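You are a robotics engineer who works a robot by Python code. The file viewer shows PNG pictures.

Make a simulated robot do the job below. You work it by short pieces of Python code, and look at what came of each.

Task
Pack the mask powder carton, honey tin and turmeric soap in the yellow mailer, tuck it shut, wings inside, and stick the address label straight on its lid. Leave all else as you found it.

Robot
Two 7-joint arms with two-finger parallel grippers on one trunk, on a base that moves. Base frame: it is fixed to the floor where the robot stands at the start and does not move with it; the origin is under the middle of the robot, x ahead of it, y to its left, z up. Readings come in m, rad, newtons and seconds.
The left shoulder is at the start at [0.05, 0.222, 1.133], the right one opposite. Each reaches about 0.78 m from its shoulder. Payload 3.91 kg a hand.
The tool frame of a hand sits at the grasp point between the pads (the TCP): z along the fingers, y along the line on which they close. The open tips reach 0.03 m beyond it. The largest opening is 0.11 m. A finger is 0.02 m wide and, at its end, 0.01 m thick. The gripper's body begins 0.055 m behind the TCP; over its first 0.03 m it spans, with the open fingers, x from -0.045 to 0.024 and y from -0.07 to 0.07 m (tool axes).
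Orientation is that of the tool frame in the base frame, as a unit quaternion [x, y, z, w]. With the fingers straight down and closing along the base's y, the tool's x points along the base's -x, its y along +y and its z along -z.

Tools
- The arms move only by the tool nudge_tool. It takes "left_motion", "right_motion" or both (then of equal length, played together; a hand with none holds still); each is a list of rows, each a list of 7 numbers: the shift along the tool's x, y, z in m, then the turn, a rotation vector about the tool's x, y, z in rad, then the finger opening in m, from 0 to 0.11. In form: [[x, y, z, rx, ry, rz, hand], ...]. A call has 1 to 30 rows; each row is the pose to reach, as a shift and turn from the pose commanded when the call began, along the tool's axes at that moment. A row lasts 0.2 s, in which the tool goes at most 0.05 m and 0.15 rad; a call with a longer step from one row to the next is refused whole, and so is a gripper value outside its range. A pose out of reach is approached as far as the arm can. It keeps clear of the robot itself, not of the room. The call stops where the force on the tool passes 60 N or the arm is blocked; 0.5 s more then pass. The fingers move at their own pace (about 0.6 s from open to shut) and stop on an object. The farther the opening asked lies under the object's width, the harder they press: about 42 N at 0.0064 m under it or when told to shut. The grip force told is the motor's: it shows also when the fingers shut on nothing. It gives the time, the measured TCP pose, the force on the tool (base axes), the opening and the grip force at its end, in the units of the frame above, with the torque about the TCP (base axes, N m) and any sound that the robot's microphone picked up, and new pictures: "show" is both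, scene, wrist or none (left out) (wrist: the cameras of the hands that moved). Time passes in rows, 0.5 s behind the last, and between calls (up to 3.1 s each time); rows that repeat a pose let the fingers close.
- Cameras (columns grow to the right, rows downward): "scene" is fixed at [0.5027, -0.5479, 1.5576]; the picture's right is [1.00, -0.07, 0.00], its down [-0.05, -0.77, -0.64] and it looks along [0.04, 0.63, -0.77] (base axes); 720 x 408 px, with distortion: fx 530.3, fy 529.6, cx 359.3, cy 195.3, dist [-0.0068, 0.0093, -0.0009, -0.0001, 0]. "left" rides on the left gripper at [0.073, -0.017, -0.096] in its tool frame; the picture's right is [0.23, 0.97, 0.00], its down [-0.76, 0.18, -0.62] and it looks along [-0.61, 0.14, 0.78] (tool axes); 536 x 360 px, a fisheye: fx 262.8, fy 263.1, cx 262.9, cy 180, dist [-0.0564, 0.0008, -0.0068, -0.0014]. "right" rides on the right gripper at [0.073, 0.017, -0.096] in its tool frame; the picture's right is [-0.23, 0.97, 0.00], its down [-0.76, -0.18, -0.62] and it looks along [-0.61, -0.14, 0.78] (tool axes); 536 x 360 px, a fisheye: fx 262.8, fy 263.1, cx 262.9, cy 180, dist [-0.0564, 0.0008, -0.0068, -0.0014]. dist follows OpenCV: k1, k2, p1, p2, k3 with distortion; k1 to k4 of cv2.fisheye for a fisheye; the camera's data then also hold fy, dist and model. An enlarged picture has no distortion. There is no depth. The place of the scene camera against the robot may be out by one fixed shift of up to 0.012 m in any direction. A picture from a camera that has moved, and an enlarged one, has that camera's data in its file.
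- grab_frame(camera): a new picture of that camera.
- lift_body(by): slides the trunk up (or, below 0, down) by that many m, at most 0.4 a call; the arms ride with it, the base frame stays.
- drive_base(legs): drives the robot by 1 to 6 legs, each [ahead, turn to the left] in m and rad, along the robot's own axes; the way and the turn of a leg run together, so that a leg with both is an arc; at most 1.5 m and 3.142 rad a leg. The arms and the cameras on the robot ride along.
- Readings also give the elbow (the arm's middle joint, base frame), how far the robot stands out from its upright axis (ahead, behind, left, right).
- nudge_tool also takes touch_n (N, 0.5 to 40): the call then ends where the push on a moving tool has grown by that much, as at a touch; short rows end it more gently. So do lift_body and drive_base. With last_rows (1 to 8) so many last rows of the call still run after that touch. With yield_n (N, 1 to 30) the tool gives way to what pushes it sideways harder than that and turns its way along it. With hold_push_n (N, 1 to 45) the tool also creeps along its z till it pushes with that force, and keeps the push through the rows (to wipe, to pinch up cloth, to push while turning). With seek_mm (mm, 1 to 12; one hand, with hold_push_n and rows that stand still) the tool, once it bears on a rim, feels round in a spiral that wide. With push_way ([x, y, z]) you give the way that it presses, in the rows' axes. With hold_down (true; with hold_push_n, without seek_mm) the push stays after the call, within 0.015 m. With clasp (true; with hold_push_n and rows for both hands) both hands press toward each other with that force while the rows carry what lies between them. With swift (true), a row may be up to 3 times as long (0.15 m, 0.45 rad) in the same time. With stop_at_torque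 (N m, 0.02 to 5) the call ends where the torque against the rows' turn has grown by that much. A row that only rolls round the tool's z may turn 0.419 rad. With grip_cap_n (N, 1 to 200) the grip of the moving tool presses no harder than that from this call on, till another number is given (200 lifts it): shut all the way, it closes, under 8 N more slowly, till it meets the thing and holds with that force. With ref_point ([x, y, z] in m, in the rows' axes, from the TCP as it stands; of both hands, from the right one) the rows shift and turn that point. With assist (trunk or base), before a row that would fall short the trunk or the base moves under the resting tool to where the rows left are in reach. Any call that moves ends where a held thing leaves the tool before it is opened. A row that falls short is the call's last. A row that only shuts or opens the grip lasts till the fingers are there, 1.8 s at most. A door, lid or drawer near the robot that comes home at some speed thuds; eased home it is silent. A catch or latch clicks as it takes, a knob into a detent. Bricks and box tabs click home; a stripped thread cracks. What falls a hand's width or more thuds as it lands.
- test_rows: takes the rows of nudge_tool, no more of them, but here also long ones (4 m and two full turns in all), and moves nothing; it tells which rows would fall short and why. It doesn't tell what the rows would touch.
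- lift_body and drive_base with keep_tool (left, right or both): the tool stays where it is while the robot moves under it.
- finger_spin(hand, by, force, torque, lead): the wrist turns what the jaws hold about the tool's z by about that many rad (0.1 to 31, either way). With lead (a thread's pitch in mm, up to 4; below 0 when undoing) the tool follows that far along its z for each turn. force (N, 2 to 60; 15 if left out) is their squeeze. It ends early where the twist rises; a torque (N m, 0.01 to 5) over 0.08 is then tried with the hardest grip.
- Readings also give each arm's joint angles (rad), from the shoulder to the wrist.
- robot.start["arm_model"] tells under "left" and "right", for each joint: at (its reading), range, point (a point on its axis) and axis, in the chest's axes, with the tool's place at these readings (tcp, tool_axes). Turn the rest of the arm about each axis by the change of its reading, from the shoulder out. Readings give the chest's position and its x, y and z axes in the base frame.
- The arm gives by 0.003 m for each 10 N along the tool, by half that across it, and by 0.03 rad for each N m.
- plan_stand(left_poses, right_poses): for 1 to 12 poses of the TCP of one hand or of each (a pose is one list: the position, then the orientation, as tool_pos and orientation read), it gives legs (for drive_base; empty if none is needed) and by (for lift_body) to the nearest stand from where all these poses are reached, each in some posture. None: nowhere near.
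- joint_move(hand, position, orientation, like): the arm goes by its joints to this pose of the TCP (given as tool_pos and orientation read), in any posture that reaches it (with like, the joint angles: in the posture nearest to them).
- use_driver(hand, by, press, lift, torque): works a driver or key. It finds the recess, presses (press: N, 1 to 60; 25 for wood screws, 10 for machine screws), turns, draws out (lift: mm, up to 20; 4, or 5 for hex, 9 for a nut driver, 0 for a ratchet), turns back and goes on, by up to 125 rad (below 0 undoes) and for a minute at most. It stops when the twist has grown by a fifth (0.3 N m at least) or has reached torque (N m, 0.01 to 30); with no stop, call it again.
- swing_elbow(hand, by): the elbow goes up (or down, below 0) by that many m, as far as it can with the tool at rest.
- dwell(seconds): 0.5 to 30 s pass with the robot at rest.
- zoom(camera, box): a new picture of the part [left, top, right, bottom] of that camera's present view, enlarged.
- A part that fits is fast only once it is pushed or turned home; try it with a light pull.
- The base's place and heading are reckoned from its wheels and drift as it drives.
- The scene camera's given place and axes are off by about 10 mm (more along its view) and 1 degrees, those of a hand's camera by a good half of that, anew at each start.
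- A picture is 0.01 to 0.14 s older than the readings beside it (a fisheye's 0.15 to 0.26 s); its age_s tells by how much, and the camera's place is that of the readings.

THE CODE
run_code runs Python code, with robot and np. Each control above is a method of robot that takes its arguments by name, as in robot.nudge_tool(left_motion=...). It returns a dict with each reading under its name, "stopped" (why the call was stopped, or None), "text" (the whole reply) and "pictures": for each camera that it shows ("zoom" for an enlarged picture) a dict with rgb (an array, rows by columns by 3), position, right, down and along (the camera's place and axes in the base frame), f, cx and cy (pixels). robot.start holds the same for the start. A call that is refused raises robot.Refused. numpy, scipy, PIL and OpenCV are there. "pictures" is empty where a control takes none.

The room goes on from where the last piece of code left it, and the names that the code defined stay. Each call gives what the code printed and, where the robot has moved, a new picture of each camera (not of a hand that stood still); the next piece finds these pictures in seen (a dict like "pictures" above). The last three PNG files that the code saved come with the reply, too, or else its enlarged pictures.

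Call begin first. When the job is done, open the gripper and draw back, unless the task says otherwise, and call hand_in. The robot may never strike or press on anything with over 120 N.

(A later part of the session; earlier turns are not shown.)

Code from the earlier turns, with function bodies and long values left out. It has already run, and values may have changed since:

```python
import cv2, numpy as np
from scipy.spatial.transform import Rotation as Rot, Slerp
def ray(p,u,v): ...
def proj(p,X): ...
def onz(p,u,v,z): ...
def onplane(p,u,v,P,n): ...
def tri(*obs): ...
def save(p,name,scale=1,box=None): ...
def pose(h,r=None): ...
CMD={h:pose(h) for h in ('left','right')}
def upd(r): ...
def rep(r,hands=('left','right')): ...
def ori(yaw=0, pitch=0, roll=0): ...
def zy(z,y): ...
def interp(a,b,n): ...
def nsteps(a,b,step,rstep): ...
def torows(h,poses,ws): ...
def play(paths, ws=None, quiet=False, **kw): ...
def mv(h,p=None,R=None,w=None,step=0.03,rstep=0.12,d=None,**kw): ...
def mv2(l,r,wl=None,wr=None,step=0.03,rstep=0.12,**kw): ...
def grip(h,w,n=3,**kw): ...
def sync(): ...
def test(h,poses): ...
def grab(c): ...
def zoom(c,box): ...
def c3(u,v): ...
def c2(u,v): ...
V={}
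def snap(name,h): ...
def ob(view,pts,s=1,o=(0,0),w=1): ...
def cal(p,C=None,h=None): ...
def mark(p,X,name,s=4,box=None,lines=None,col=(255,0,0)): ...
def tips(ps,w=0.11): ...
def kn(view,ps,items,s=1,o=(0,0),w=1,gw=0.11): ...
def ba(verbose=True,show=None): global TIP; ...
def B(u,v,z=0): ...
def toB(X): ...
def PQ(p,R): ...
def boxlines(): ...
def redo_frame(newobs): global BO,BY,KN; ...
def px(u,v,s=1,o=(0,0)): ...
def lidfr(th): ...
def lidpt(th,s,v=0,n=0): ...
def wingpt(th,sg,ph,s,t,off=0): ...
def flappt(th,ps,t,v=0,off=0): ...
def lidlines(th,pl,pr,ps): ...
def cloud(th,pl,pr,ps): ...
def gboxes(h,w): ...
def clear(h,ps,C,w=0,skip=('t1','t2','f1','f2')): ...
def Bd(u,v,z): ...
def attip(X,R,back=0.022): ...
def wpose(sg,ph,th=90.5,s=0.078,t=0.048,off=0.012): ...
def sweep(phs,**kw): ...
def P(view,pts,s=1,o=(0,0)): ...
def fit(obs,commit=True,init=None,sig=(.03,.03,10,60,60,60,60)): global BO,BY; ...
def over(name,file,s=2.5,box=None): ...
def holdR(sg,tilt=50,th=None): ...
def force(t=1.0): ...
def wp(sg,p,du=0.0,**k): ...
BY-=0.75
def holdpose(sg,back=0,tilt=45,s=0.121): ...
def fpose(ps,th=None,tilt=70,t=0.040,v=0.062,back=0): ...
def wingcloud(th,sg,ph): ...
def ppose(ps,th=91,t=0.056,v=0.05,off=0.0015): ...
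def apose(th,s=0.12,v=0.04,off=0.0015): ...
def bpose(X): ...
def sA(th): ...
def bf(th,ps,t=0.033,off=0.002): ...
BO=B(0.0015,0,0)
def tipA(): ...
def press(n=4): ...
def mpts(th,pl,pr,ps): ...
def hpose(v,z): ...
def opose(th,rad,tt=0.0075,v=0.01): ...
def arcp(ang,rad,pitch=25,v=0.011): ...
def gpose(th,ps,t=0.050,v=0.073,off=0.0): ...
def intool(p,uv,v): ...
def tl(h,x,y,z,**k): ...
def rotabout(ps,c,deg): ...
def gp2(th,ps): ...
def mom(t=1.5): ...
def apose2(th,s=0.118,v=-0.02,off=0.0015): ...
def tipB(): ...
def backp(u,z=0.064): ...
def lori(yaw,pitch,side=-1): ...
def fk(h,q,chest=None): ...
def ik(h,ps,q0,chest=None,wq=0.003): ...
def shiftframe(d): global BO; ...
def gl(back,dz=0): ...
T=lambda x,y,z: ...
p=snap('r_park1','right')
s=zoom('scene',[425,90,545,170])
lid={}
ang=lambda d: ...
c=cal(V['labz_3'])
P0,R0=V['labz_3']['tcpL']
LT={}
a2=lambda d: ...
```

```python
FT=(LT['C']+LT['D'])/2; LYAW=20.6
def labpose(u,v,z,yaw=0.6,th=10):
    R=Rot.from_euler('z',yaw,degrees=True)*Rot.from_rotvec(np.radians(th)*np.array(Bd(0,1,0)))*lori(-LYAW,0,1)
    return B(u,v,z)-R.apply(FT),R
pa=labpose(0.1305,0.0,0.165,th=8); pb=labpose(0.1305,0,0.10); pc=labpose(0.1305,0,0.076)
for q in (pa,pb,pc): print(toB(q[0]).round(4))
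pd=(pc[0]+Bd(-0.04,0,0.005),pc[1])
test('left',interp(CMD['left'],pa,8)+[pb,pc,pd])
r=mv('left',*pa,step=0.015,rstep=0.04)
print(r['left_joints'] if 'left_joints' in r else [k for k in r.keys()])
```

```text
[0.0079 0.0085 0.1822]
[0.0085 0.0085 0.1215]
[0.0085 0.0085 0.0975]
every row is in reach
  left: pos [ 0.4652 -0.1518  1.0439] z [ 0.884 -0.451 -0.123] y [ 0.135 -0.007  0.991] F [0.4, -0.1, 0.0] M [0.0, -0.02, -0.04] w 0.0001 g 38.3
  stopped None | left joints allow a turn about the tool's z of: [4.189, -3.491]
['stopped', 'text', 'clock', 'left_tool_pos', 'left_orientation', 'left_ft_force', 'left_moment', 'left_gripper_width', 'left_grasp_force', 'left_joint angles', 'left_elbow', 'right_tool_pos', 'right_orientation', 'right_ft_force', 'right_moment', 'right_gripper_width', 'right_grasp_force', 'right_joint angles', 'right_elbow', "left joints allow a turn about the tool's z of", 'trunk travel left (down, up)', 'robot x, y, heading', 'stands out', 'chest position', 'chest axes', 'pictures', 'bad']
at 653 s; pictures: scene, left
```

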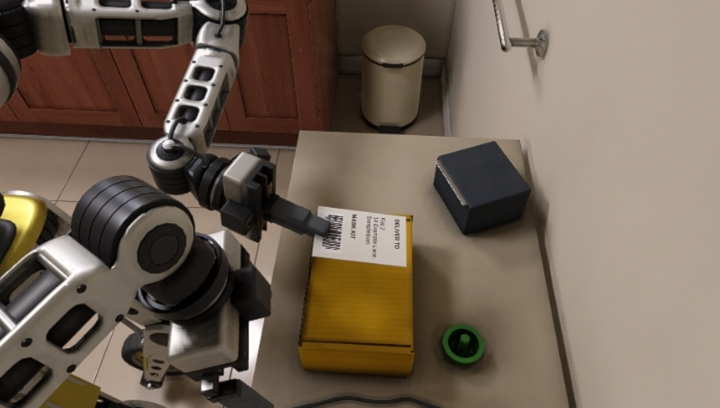

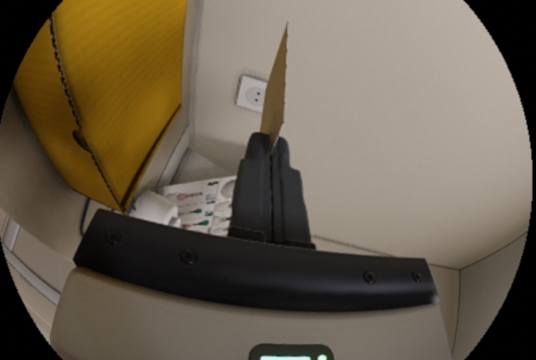

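```python
for x in (-0.045,0.024):
    for y in (-0.07,-0.02,0.0):
        print(x,y,toB(pc[0]+pc[1].apply([x,y,-0.055])).round(3))
for x in (-0.01,0.01):
    print('tip',toB(pc[0]+pc[1].apply([x,-0.010,0.028])).round(4),'thick',toB(pc[0]+pc[1].apply([x,-0.016,0.0])).round(4),toB(pc[0]+pc[1].apply([x,-0.018,-0.01])).round(4))
r=mv('left',*labpose(0.1305,0,0.125),step=0.012,rstep=0.03)
r=mv('left',*labpose(0.1305,0,0.092),step=0.004,touch_n=2.5)
s=zoom('scene',[280,195,450,385]); s['hand']='scene'; s['tcpL']=pose('left'); V['hov1']=s; save(s,'a.png',2.5,(160,0,560,411))
p=snap('hov1L','left'); save(p,'b.png',3,(100,0,400,260))
```

```text
-0.045 -0.07 [-0.07  -0.015  0.04 ]
-0.045 -0.02 [-0.061 -0.015  0.089]
-0.045 0.0 [-0.058 -0.015  0.109]
0.024 -0.07 [-0.046  0.05   0.036]
0.024 -0.02 [-0.038  0.05   0.085]
0.024 0.0 [-0.034  0.05   0.105]
tip [ 0.0294 -0.0105  0.0837] thick [ 0.0024 -0.001   0.0823] [-0.0072  0.0025  0.082 ]
tip [0.0361 0.0083 0.0825] thick [0.0091 0.0178 0.0811] [-0.0005  0.0212  0.0808]
  left: pos [ 0.4667 -0.1525  1.0078] z [ 0.878 -0.453 -0.155] y [ 0.165 -0.016  0.986] F [-0.1, -0.6, 0.9] M [-0.02, 0.0, -0.02] w 0.0001 g 38.7
  stopped None | left joints allow a turn about the tool's z of: [4.014, -3.665]
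  left: pos [ 0.4673 -0.1539  0.9754] z [ 0.878 -0.453 -0.155] y [ 0.165 -0.016  0.986] F [-0.9, 0.4, -0.5] M [0.01, 0.03, -0.02] w 0.0001 g 38.9
  stopped None | left joints allow a turn about the tool's z of: [4.014, -3.665]
at 656 s; pictures: scene, left, a.png, b.png
```

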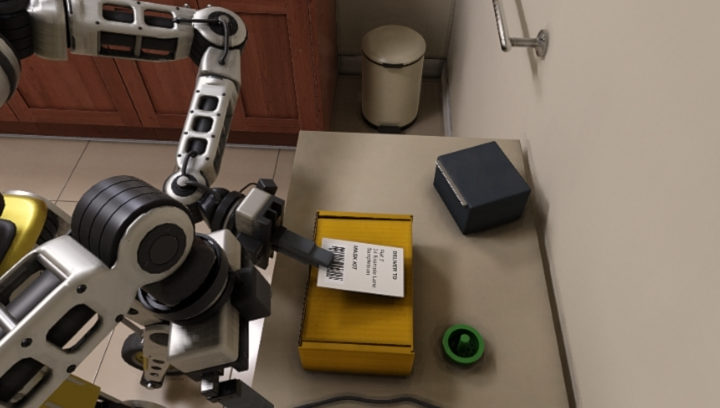

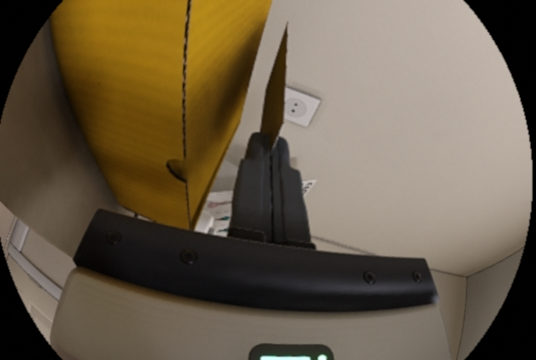

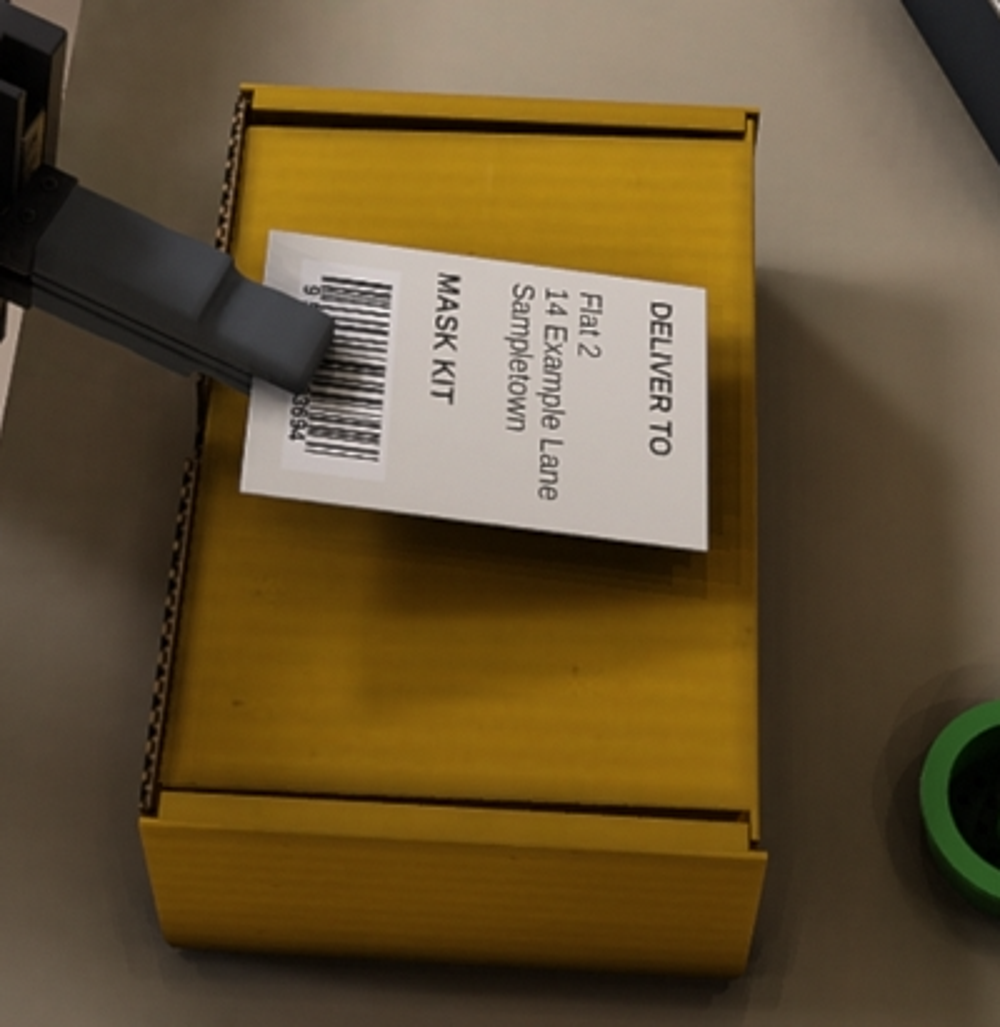

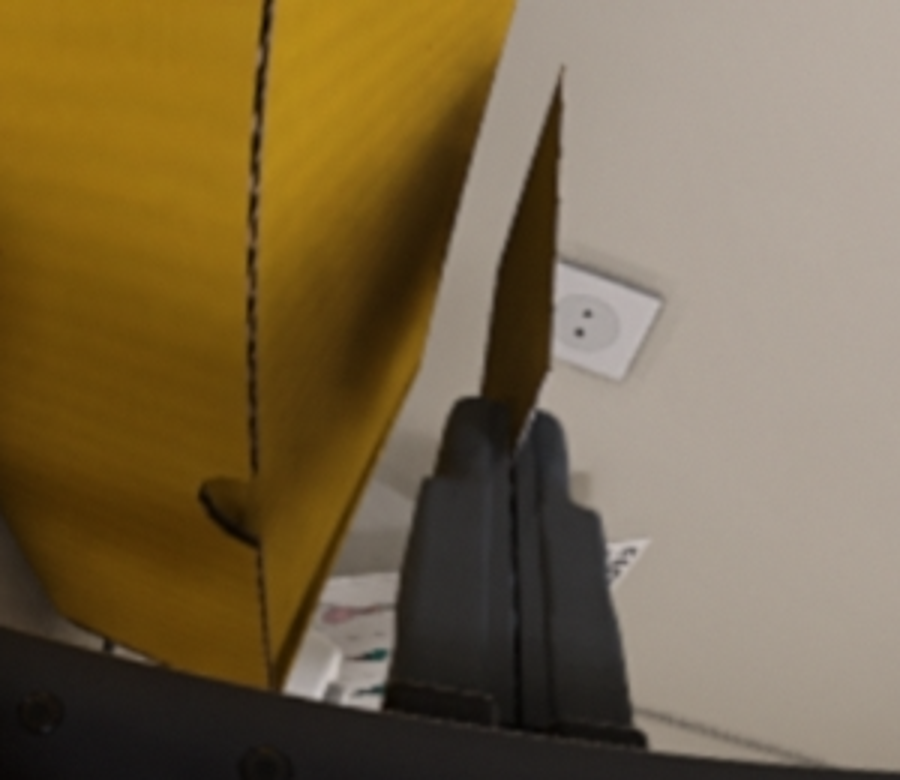

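```python
c=cal(V['hov1']); P0,R0=V['hov1']['tcpL']
M={}
for k,uv in dict(A=(270,230),B=(240,492),C=(708,550),D=(706,289)).items():
    X=onplane(c,*px(*uv,2.5,(160,0)),P0,R0.apply([0,1,0])); M[k]=toB(X); print(k,M[k].round(4),toB(P0+R0.apply(LT[k])).round(4))
print('angles',ang(M['D']-M['A']),ang(M['C']-M['B']),ang(M['A']-M['B'])-90,ang(M['D']-M['C'])-90)
# left camera overlay
p=cal(V['hov1L']); Lw=[P0+R0.apply(LT[k]) for k in 'ABCD']
ld=[B(*lid[k]) for k in ('fl','bl','br','fr')]
mark(p,Lw,'a.png',3,(100,0,400,260),[(Lw[i],Lw[(i+1)%4]) for i in range(4)]+[(ld[i],ld[(i+1)%4]) for i in range(4)])
for P_,R_ in [(B(0.118,0,0.16),ori(BY+20,10)),(B(0.118,0,0.105),ori(BY+20,10)),(B(0.118,0,0.105),ori(BY+0,0)),(B(0.118,0,0.105),ori(BY+20,0)),(B(0.03,0,0.105),ori(BY+10,0))]:
    test('right',[(P_,R_)])
```

```text
A [0.0173 0.0358 0.1132] [0.0178 0.0368 0.1131]
B [ 0.018  -0.0404  0.1134] [ 0.0183 -0.0394  0.1133]
C [ 0.1305 -0.0388  0.0944] [ 0.1311 -0.0382  0.0943]
D [0.1296 0.0372 0.0943] [0.1308 0.0381 0.0941]
angles 0.7230979023363051 0.8421166427586467 0.48848665409458647 0.636348044739691
every row is in reach
every row is in reach
right hand would fall short: row 1 (row 1: the arm is stretched; short by 0.004 m and 0.0 rad; no clear posture reaches the last pose from here; it does with the base 0.1 m ahead and 0.0 to the left; it does with the tool turned by [-0.035, -0.262, 0.0] rad about the base axes; with assist the robot looks for a place from which the rows are in reach)
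right hand would fall short: row 1 (row 1: joint 7 at its end (1 is at the shoulder); short by 0.005 m and 0.0 rad; no clear posture reaches the last pose from here; it does with the base 0.1 m ahead and 0.0 to the left; it does with the tool turned by [0.052, -0.262, 0.0] rad about the base axes; with assist the robot looks for a place from which the rows are in reach)
every row is in reach
at 656 s; pictures: scene, a.png
```

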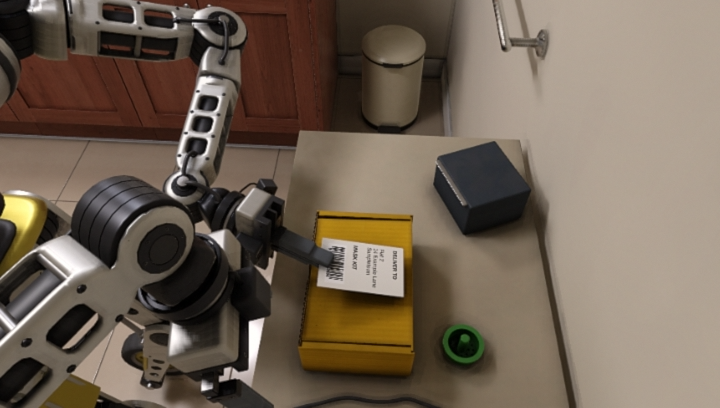

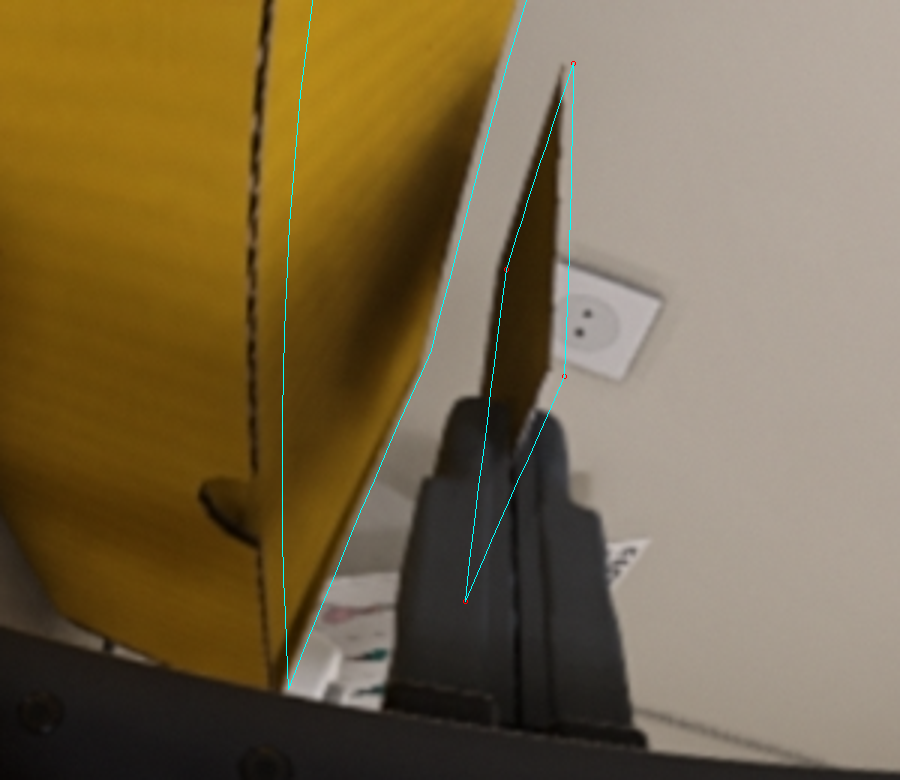

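```python
RP=ori(BY+20,10)
def rtip(u,v,z,R=None):
    R=R or RP
    return B(u,v,z)-R.apply([0,0,0.028]),R
grip('right',0.0,n=4,quiet=True)
r=mv('right',*rtip(0.10,-0.10,0.20),step=0.02,quiet=True)
r=mv('right',*rtip(0.127,-0.003,0.135),step=0.015)
p=snap('rh1','right'); save(p,'b.png',2)
s=zoom('scene',[280,195,450,385]); s['hand']='scene'; s['tcpL']=pose('left'); V['hov2']=s; save(s,'a.png',2.5,(160,0,560,411))
```

```text
right: pos [ 0.5792 -0.1804  1.0222] z [ 0.172  0.04  -0.984] y [-0.225  0.974 -0.   ] F [-0.2, 0.1, 0.2] M [-0.01, -0.01, -0.01] w 0.0001 g 27.1
  stopped None | right joints allow a turn about the tool's z of: [5.76, -0.175]
at 662 s; pictures: scene, right, b.png, a.png
```

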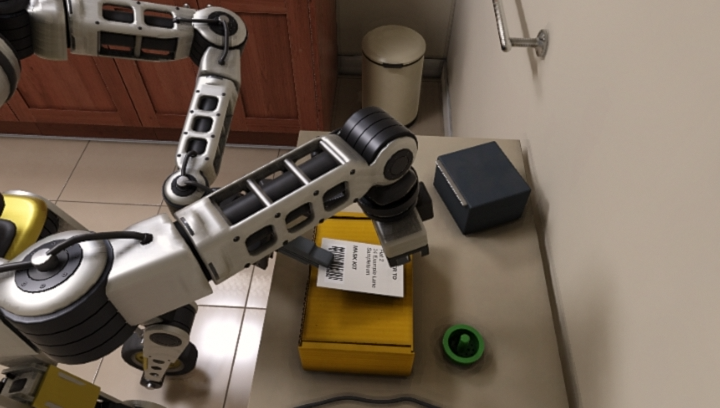

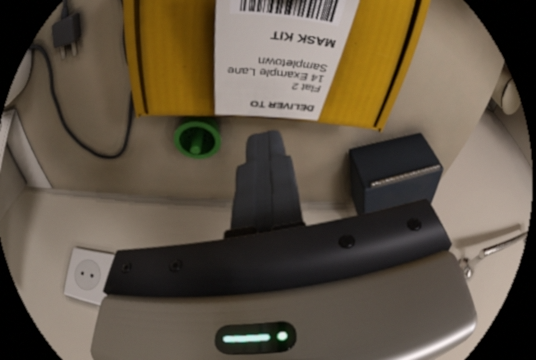

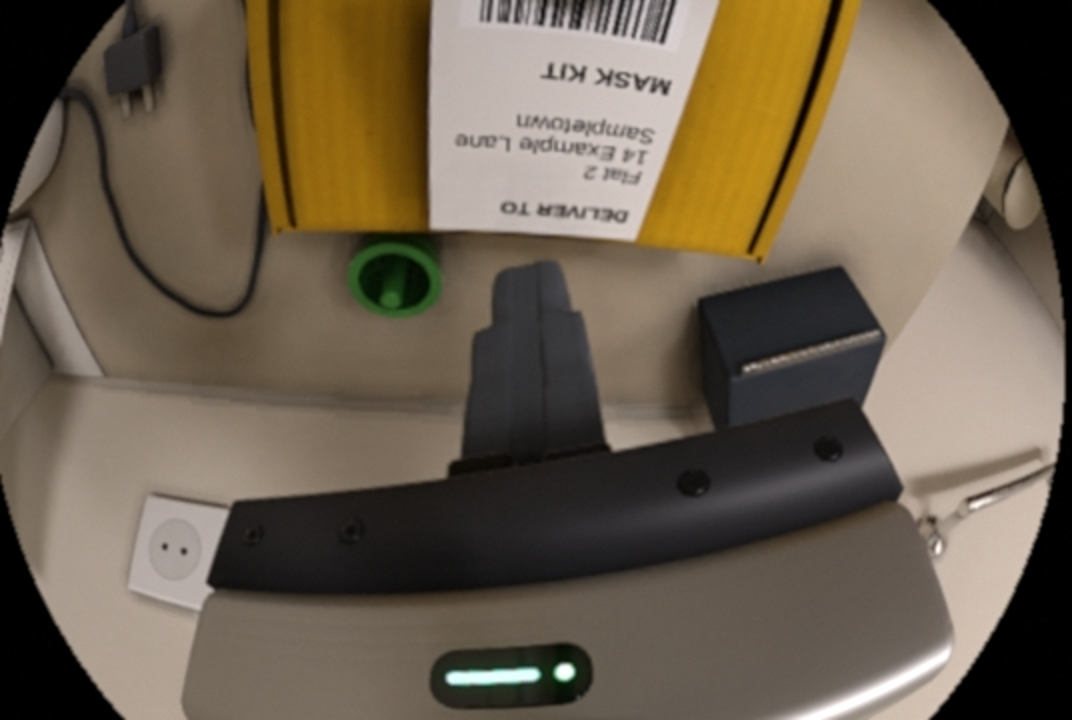

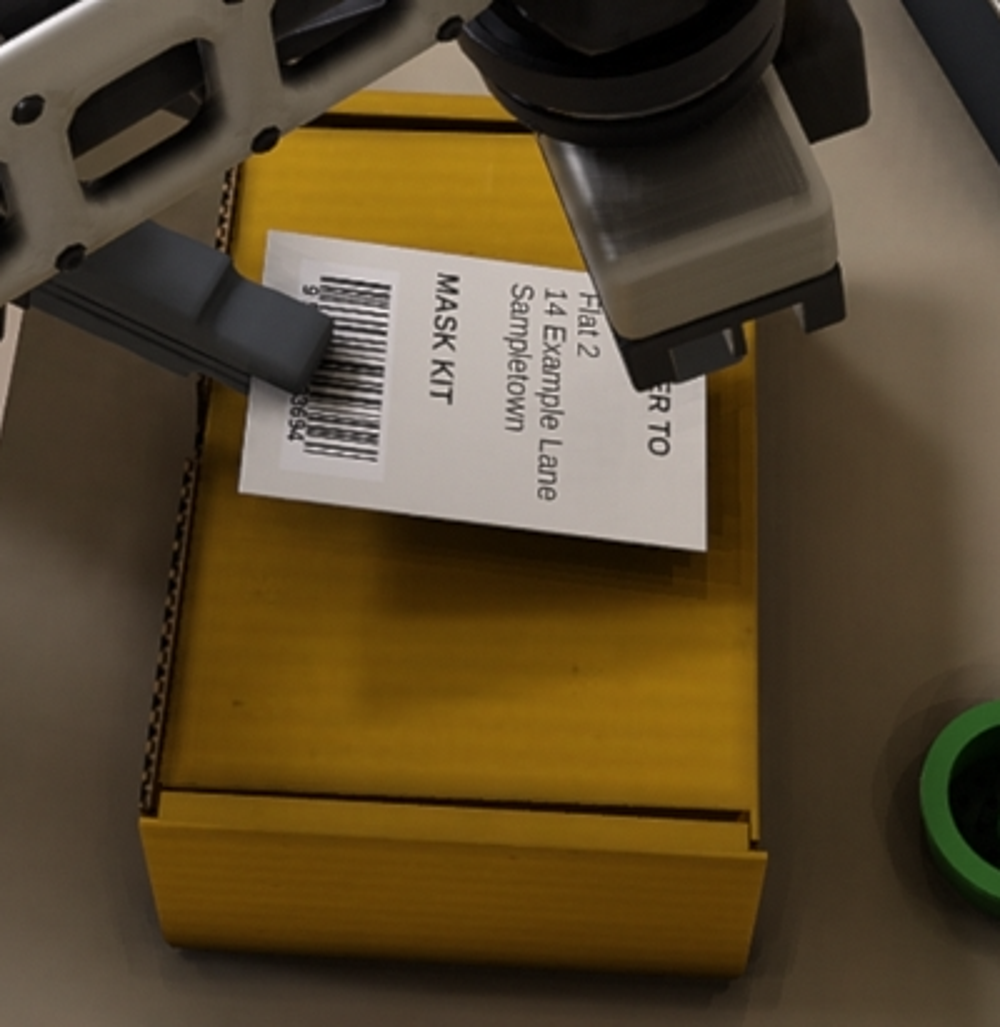

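```python
def lstat(r):
    P0,R0=pose('left',r); Rb=Rot.from_euler('z',-BY,degrees=True)
    Mv=Rb.apply(r['left_moment'])
    print('far',toB(P0+R0.apply(FT)).round(4),'F',Rb.apply(r['left_ft_force']).round(2),'M',Mv.round(3),r['stopped'])
    return Mv
for z in (0.084,0.080,0.078,0.076,0.0745,0.073,0.0715,0.070):
    r=mv('left',*labpose(0.1305,0,z),step=0.003,quiet=True)
    r2=robot.dwell(seconds=0.6); upd(r2); print(z,end=' '); Mv=lstat(r2)
    if r['bad'] or Mv[1]<-0.05: break
zl=z
p=snap('hov3L','left'); save(p,'b.png',3,(100,0,400,260))
s=zoom('scene',[280,195,450,385]); s['hand']='scene'; s['tcpL']=pose('left'); V['hov3']=s; save(s,'a.png',2.5,(160,0,560,411))
```

```text
0.084 far [0.1308 0.     0.0859] F [-0.7   0.82  1.1 ] M [ 0.006  0.031 -0.04 ] None
0.08 far [ 0.1294 -0.0003  0.0817] F [-1.38 -0.27  0.5 ] M [ 0.041 -0.005  0.   ] None
0.078 far [0.1294 0.0013 0.0807] F [-0.33  0.26  1.4 ] M [-0.016 -0.032 -0.02 ] None
0.076 far [0.1312 0.001  0.0782] F [ 0.36 -0.46  0.1 ] M [-0.019 -0.012 -0.05 ] None
0.0745 far [0.1304 0.002  0.0771] F [-0.52  0.14  1.9 ] M [-0.012 -0.153  0.02 ] None
at 668 s; pictures: scene, left, b.png, a.png
```

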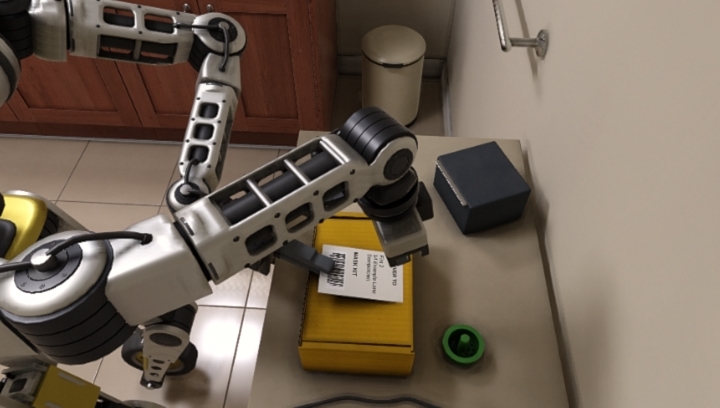

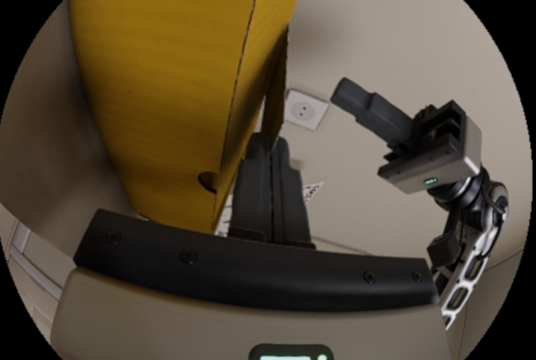

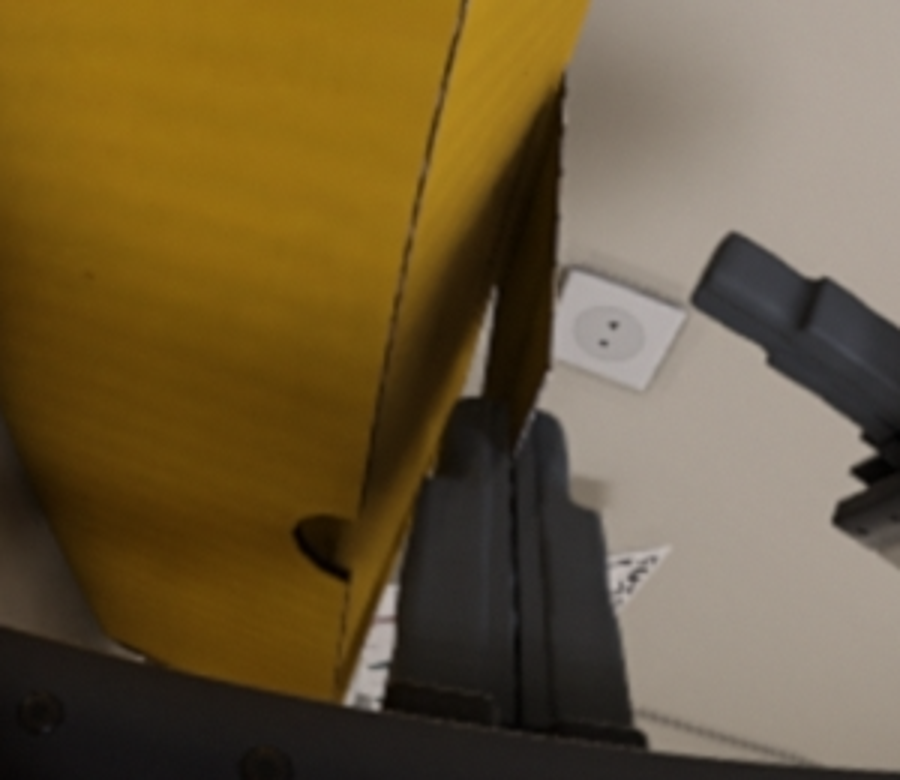

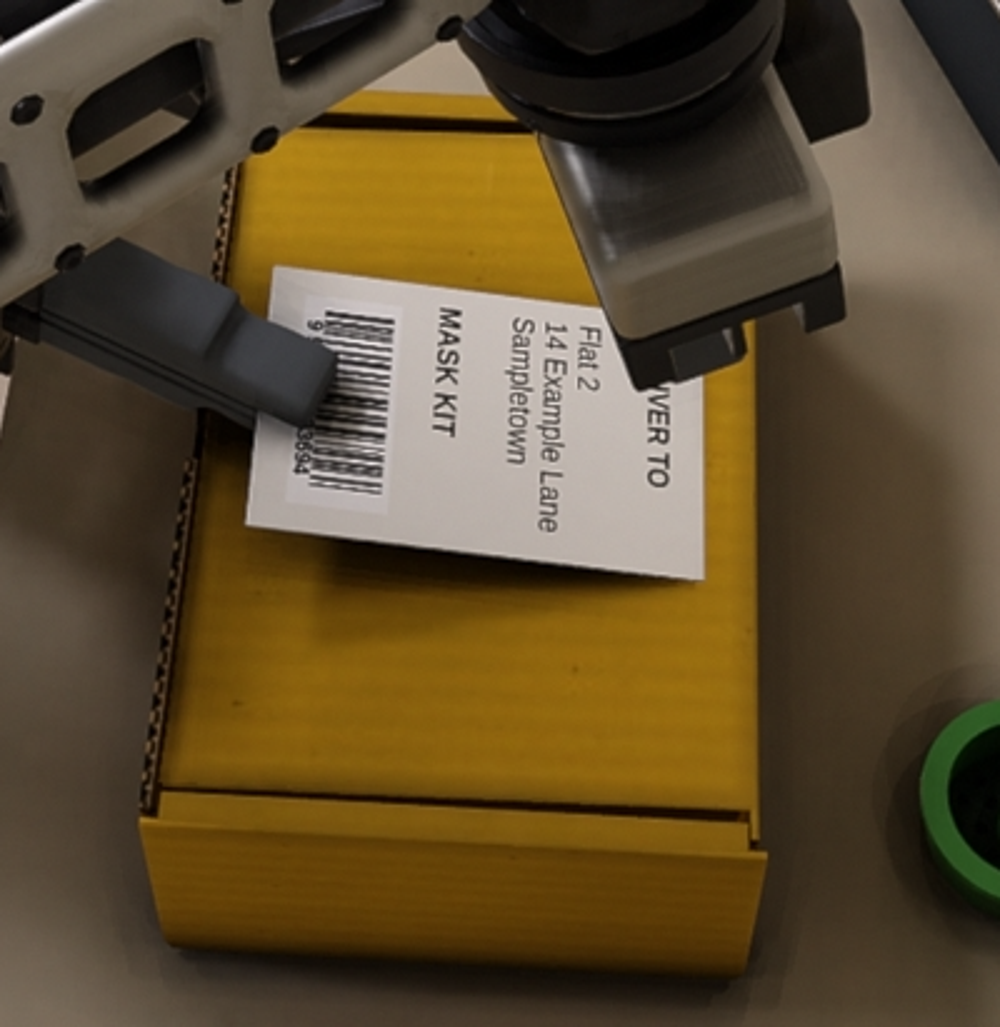

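```python
r=mv('left',*labpose(0.1305,0,0.0752,th=9.3),quiet=True); lstat(r)
r=mv('right',*rtip(0.126,-0.003,0.100),step=0.01,quiet=True)
r=mv('right',*rtip(0.126,-0.003,0.087),step=0.002,touch_n=2.0)
r2=robot.dwell(seconds=0.6); upd(r2); lstat(r2)
p=snap('hov4L','left'); save(p,'b.png',3,(100,0,400,260))
p=snap('hov4R','right'); save(p,'c.png',3,(100,0,440,220))
```

```text
far [0.1299 0.002  0.0759] F [ 0.17 -0.58  1.3 ] M [ 0.022 -0.098 -0.01 ] None
  right: pos [ 0.5781 -0.1817  0.9738] z [ 0.172  0.04  -0.984] y [-0.225  0.974 -0.   ] F [-0.2, -0.5, -0.2] M [-0.01, 0.02, 0.01] w 0.0001 g 27.1
  stopped None | right joints allow a turn about the tool's z of: [5.76, -0.175]
far [0.1297 0.0017 0.0759] F [0.16 0.32 1.2 ] M [ 0.021 -0.088  0.03 ] None
at 672 s; pictures: scene, right, b.png, c.png
```

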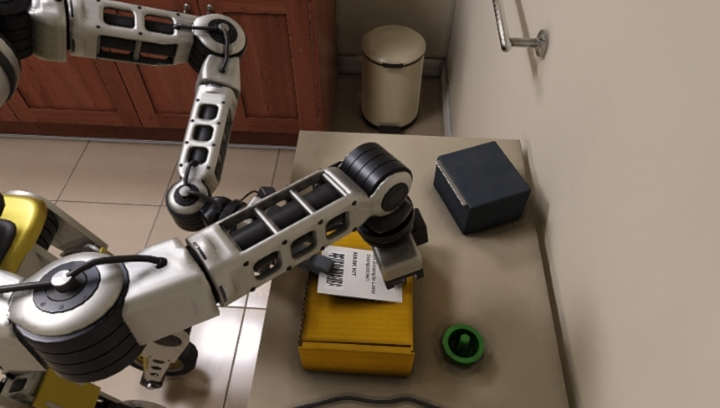

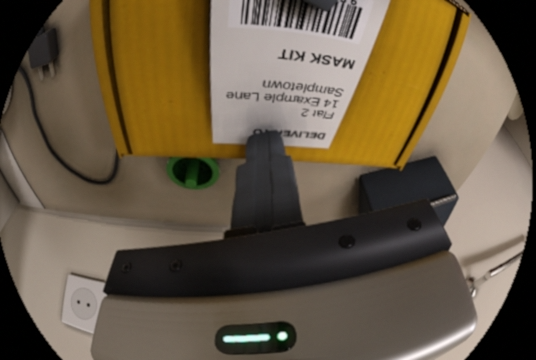

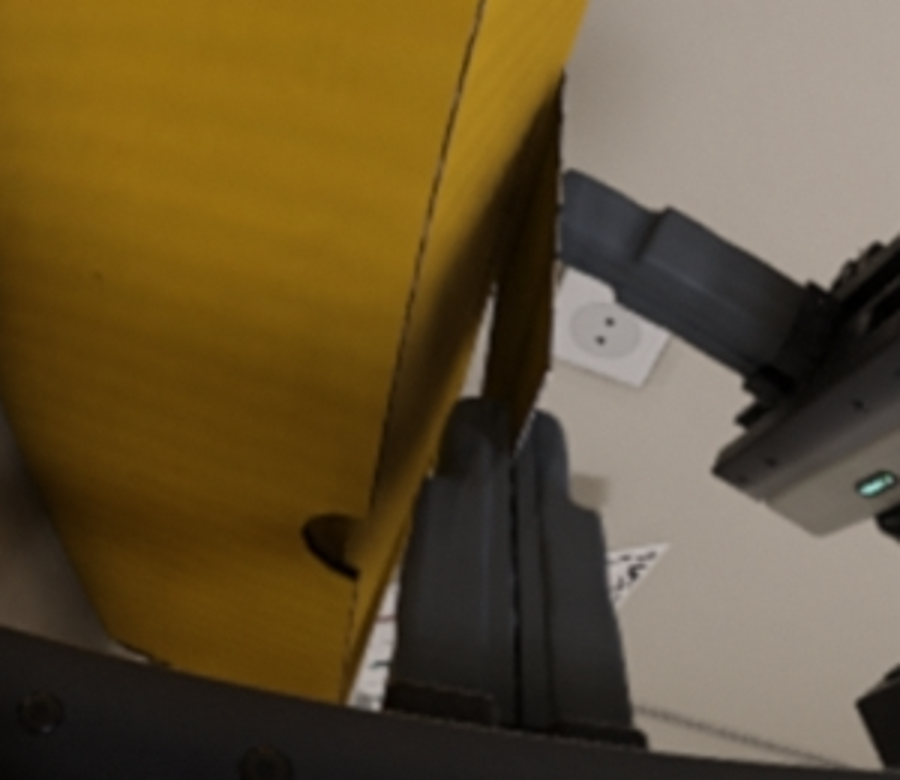

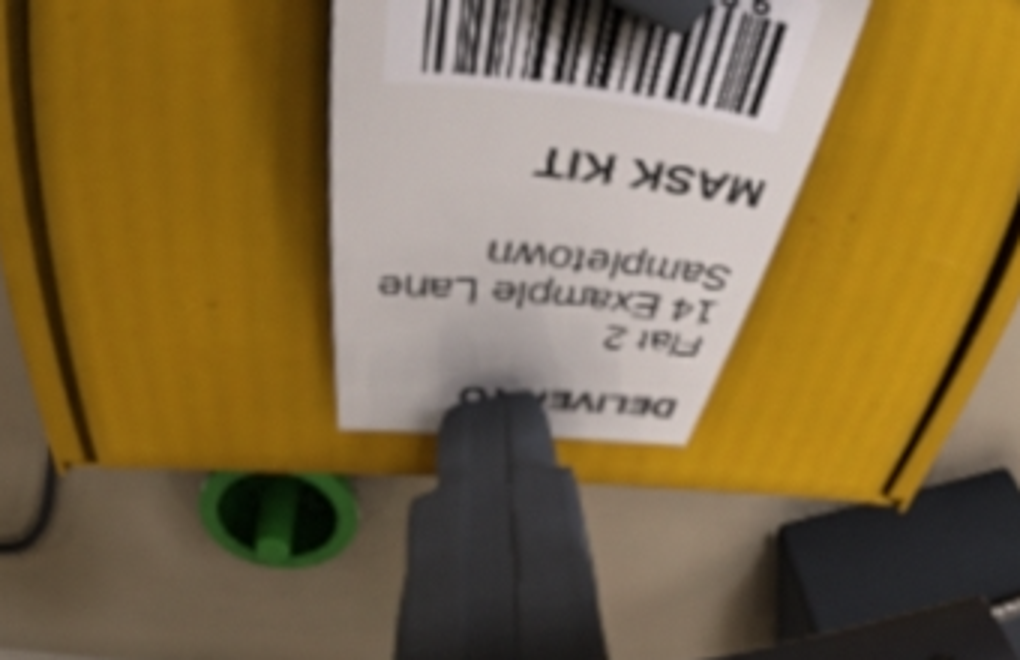

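```python
Rb=Rot.from_euler('z',-BY,degrees=True)
for z in np.arange(0.085,0.0755,-0.001):
    r=mv('right',*rtip(0.127,-0.002,z),quiet=True)
    r2=robot.dwell(seconds=1.0); upd(r2); P0,R0=pose('right',r2)
    Fr=Rb.apply(r2['right_ft_force']); print(round(z,4),toB(P0+R0.apply([0,0,0.028])).round(4),'Fr',Fr.round(2),'Mr',Rb.apply(r2['right_moment']).round(3),end=' | '); Mv=lstat(r2)
    if r['bad'] or Fr[2]>1.1: break
zr=z
p=snap('hov5L','left'); save(p,'b.png',3,(100,0,400,260))
p=snap('hov5R','right'); save(p,'c.png',3,(100,0,440,220))
```

```text
0.085 [ 0.1276 -0.0017  0.0845] Fr [-0.24 -0.53 -0.2 ] Mr [ 0.02   0.002 -0.01 ] | far [0.1297 0.0017 0.0759] F [0.79 0.1  0.5 ] M [-0.015 -0.042 -0.01 ] None
0.084 [ 0.1265 -0.0032  0.0834] Fr [ 0.81 -0.    0.5 ] Mr [ 0.    0.   -0.01] | far [0.1297 0.0017 0.076 ] F [ 0.54 -0.34  1.4 ] M [-0.018 -0.103  0.03 ] None
0.083 [ 0.1264 -0.0032  0.0832] Fr [ 0.13 -1.09  2.  ] Mr [-0.011  0.009  0.   ] | far [0.1297 0.0017 0.0759] F [ 0.51 -0.04  1.1 ] M [ 0.004 -0.12  -0.01 ] None
at 676 s; pictures: scene, right, b.png, c.png
```

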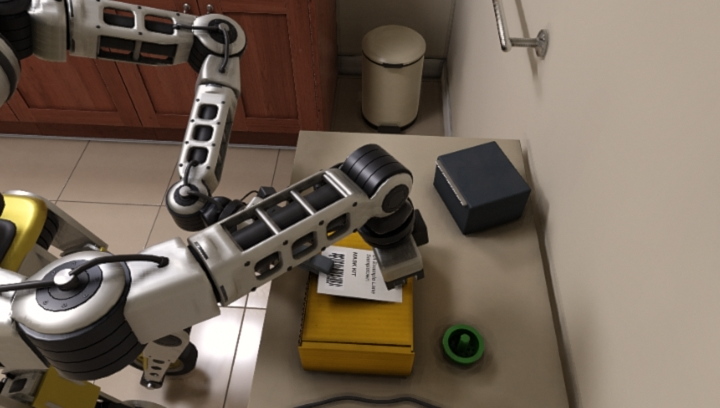

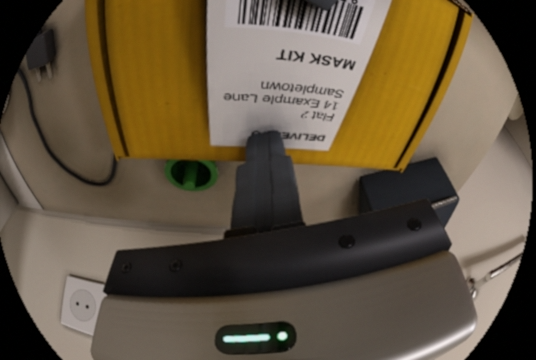

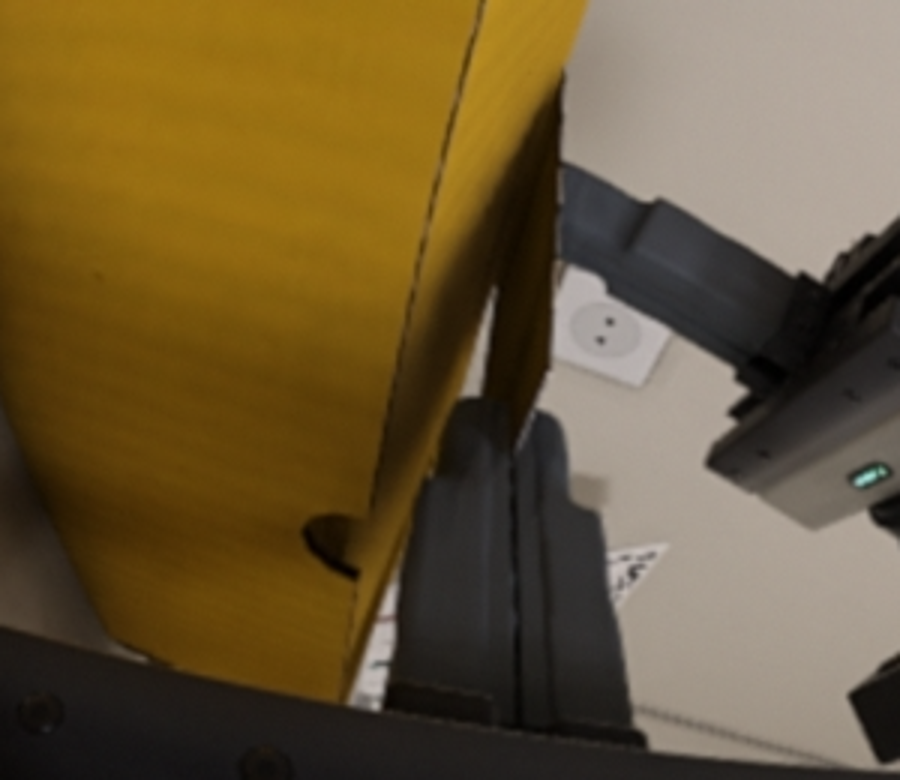

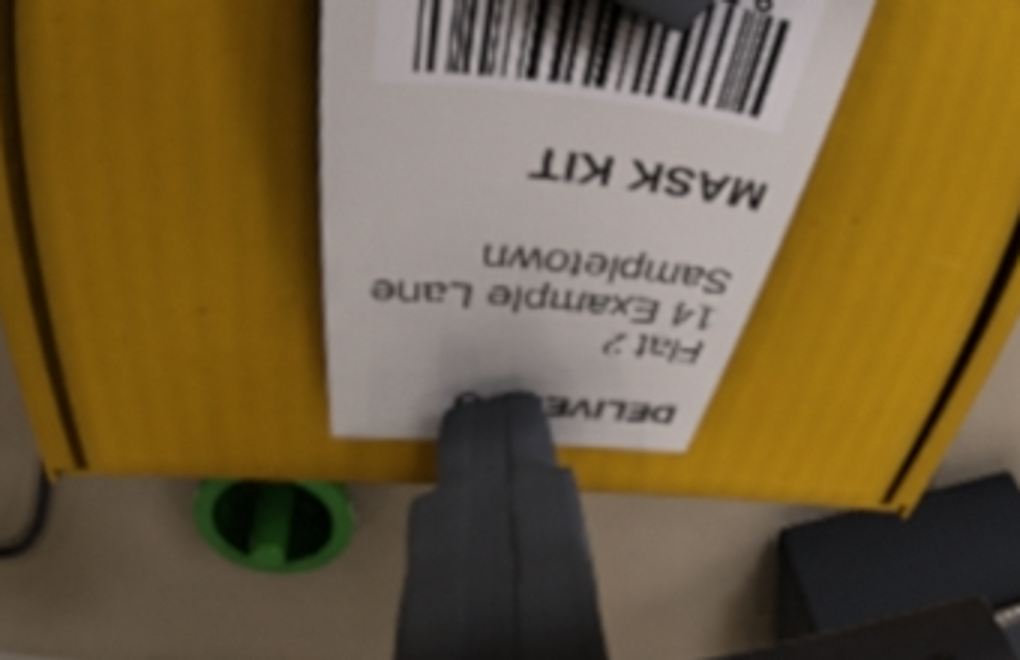

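```python
def avg(n=8,t=0.5):
    A=[]
    for i in range(n):
        r2=robot.dwell(seconds=t); upd(r2)
        A.append(np.r_[Rb.apply(r2['left_ft_force']),Rb.apply(r2['left_moment']),Rb.apply(r2['right_ft_force']),Rb.apply(r2['right_moment'])])
    A=np.mean(A,0); print('L F',A[:3].round(2),'M',A[3:6].round(3),'| R F',A[6:9].round(2),'M',A[9:].round(3)); return A
A=avg()
while A[8]<0.8 and zr>0.077:
    zr-=0.001
    r=mv('right',*rtip(0.127,-0.002,zr),quiet=True); P0,R0=pose('right'); print(round(zr,4),toB(P0+R0.apply([0,0,0.028])).round(4),end=' ')
    A=avg(6)
p=snap('hov5R','right'); save(p,'c.png',3,(100,0,440,220))
```

```text
L F [-0.13 -0.19  0.47] M [ 0.006 -0.075 -0.007] | R F [0.34 0.02 2.21] M [ 0.011 -0.005  0.004]
at 680 s; pictures: scene, c.png
```

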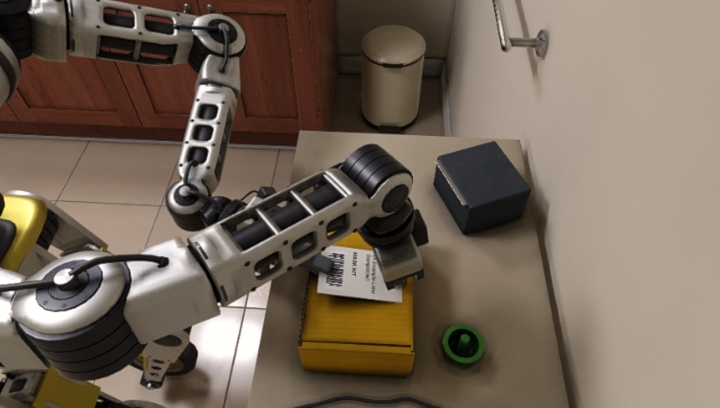

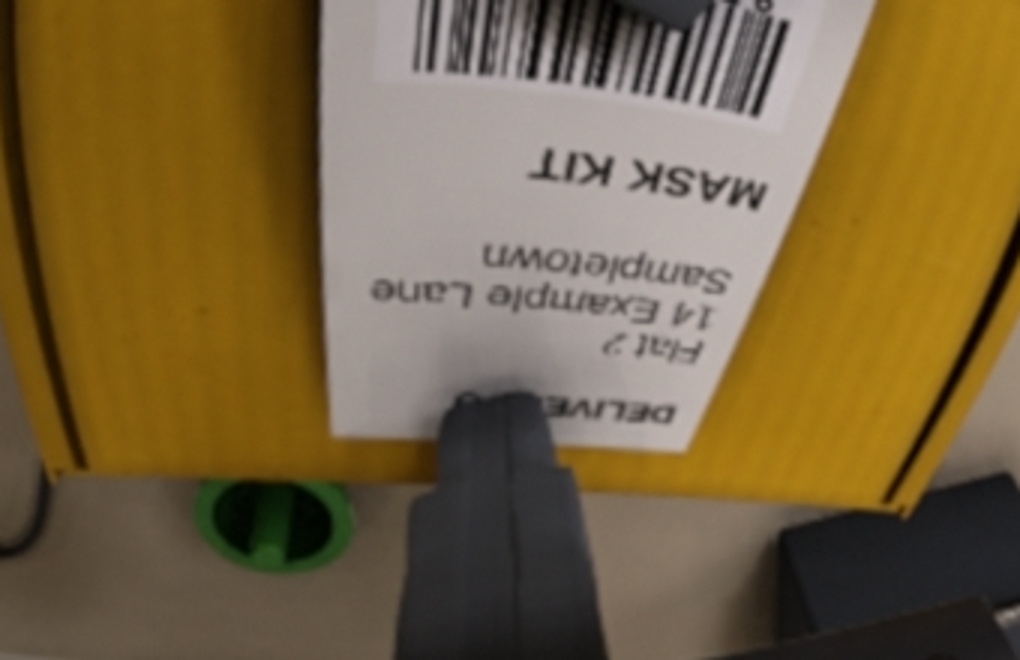

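```python
p0,R0=CMD['left']
r=play({'left':[(p0+np.array([0,0,dz]),R0) for dz in (0,0.001,0.002,0.0025,0.0025)]},{'left':[0.006]*5})
A=avg(4)
p=snap('op1L','left'); save(p,'b.png',3,(100,0,400,260))
p=snap('op1R','right'); save(p,'c.png',3,(100,0,440,220))
s=zoom('scene',[280,195,450,385]); s['hand']='scene'; V['op1']=s; save(s,'a.png',2.5,(160,0,560,411))
```

```text
left: pos [ 0.4662 -0.1526  0.9574] z [ 0.88  -0.451 -0.147] y [ 0.156 -0.017  0.988] F [-0.8, -0.2, 0.5] M [-0.02, 0.05, -0.03] w 0.0062 g 0.5
  stopped None | left joints allow a turn about the tool's z of: [4.014, -3.84]
L F [-0.07  0.37 -0.05] M [-0.02  -0.002 -0.007] | R F [-0.68 -0.18  2.05] M [-0.014  0.008  0.027]
at 683 s; pictures: scene, left, b.png, c.png, a.png
```

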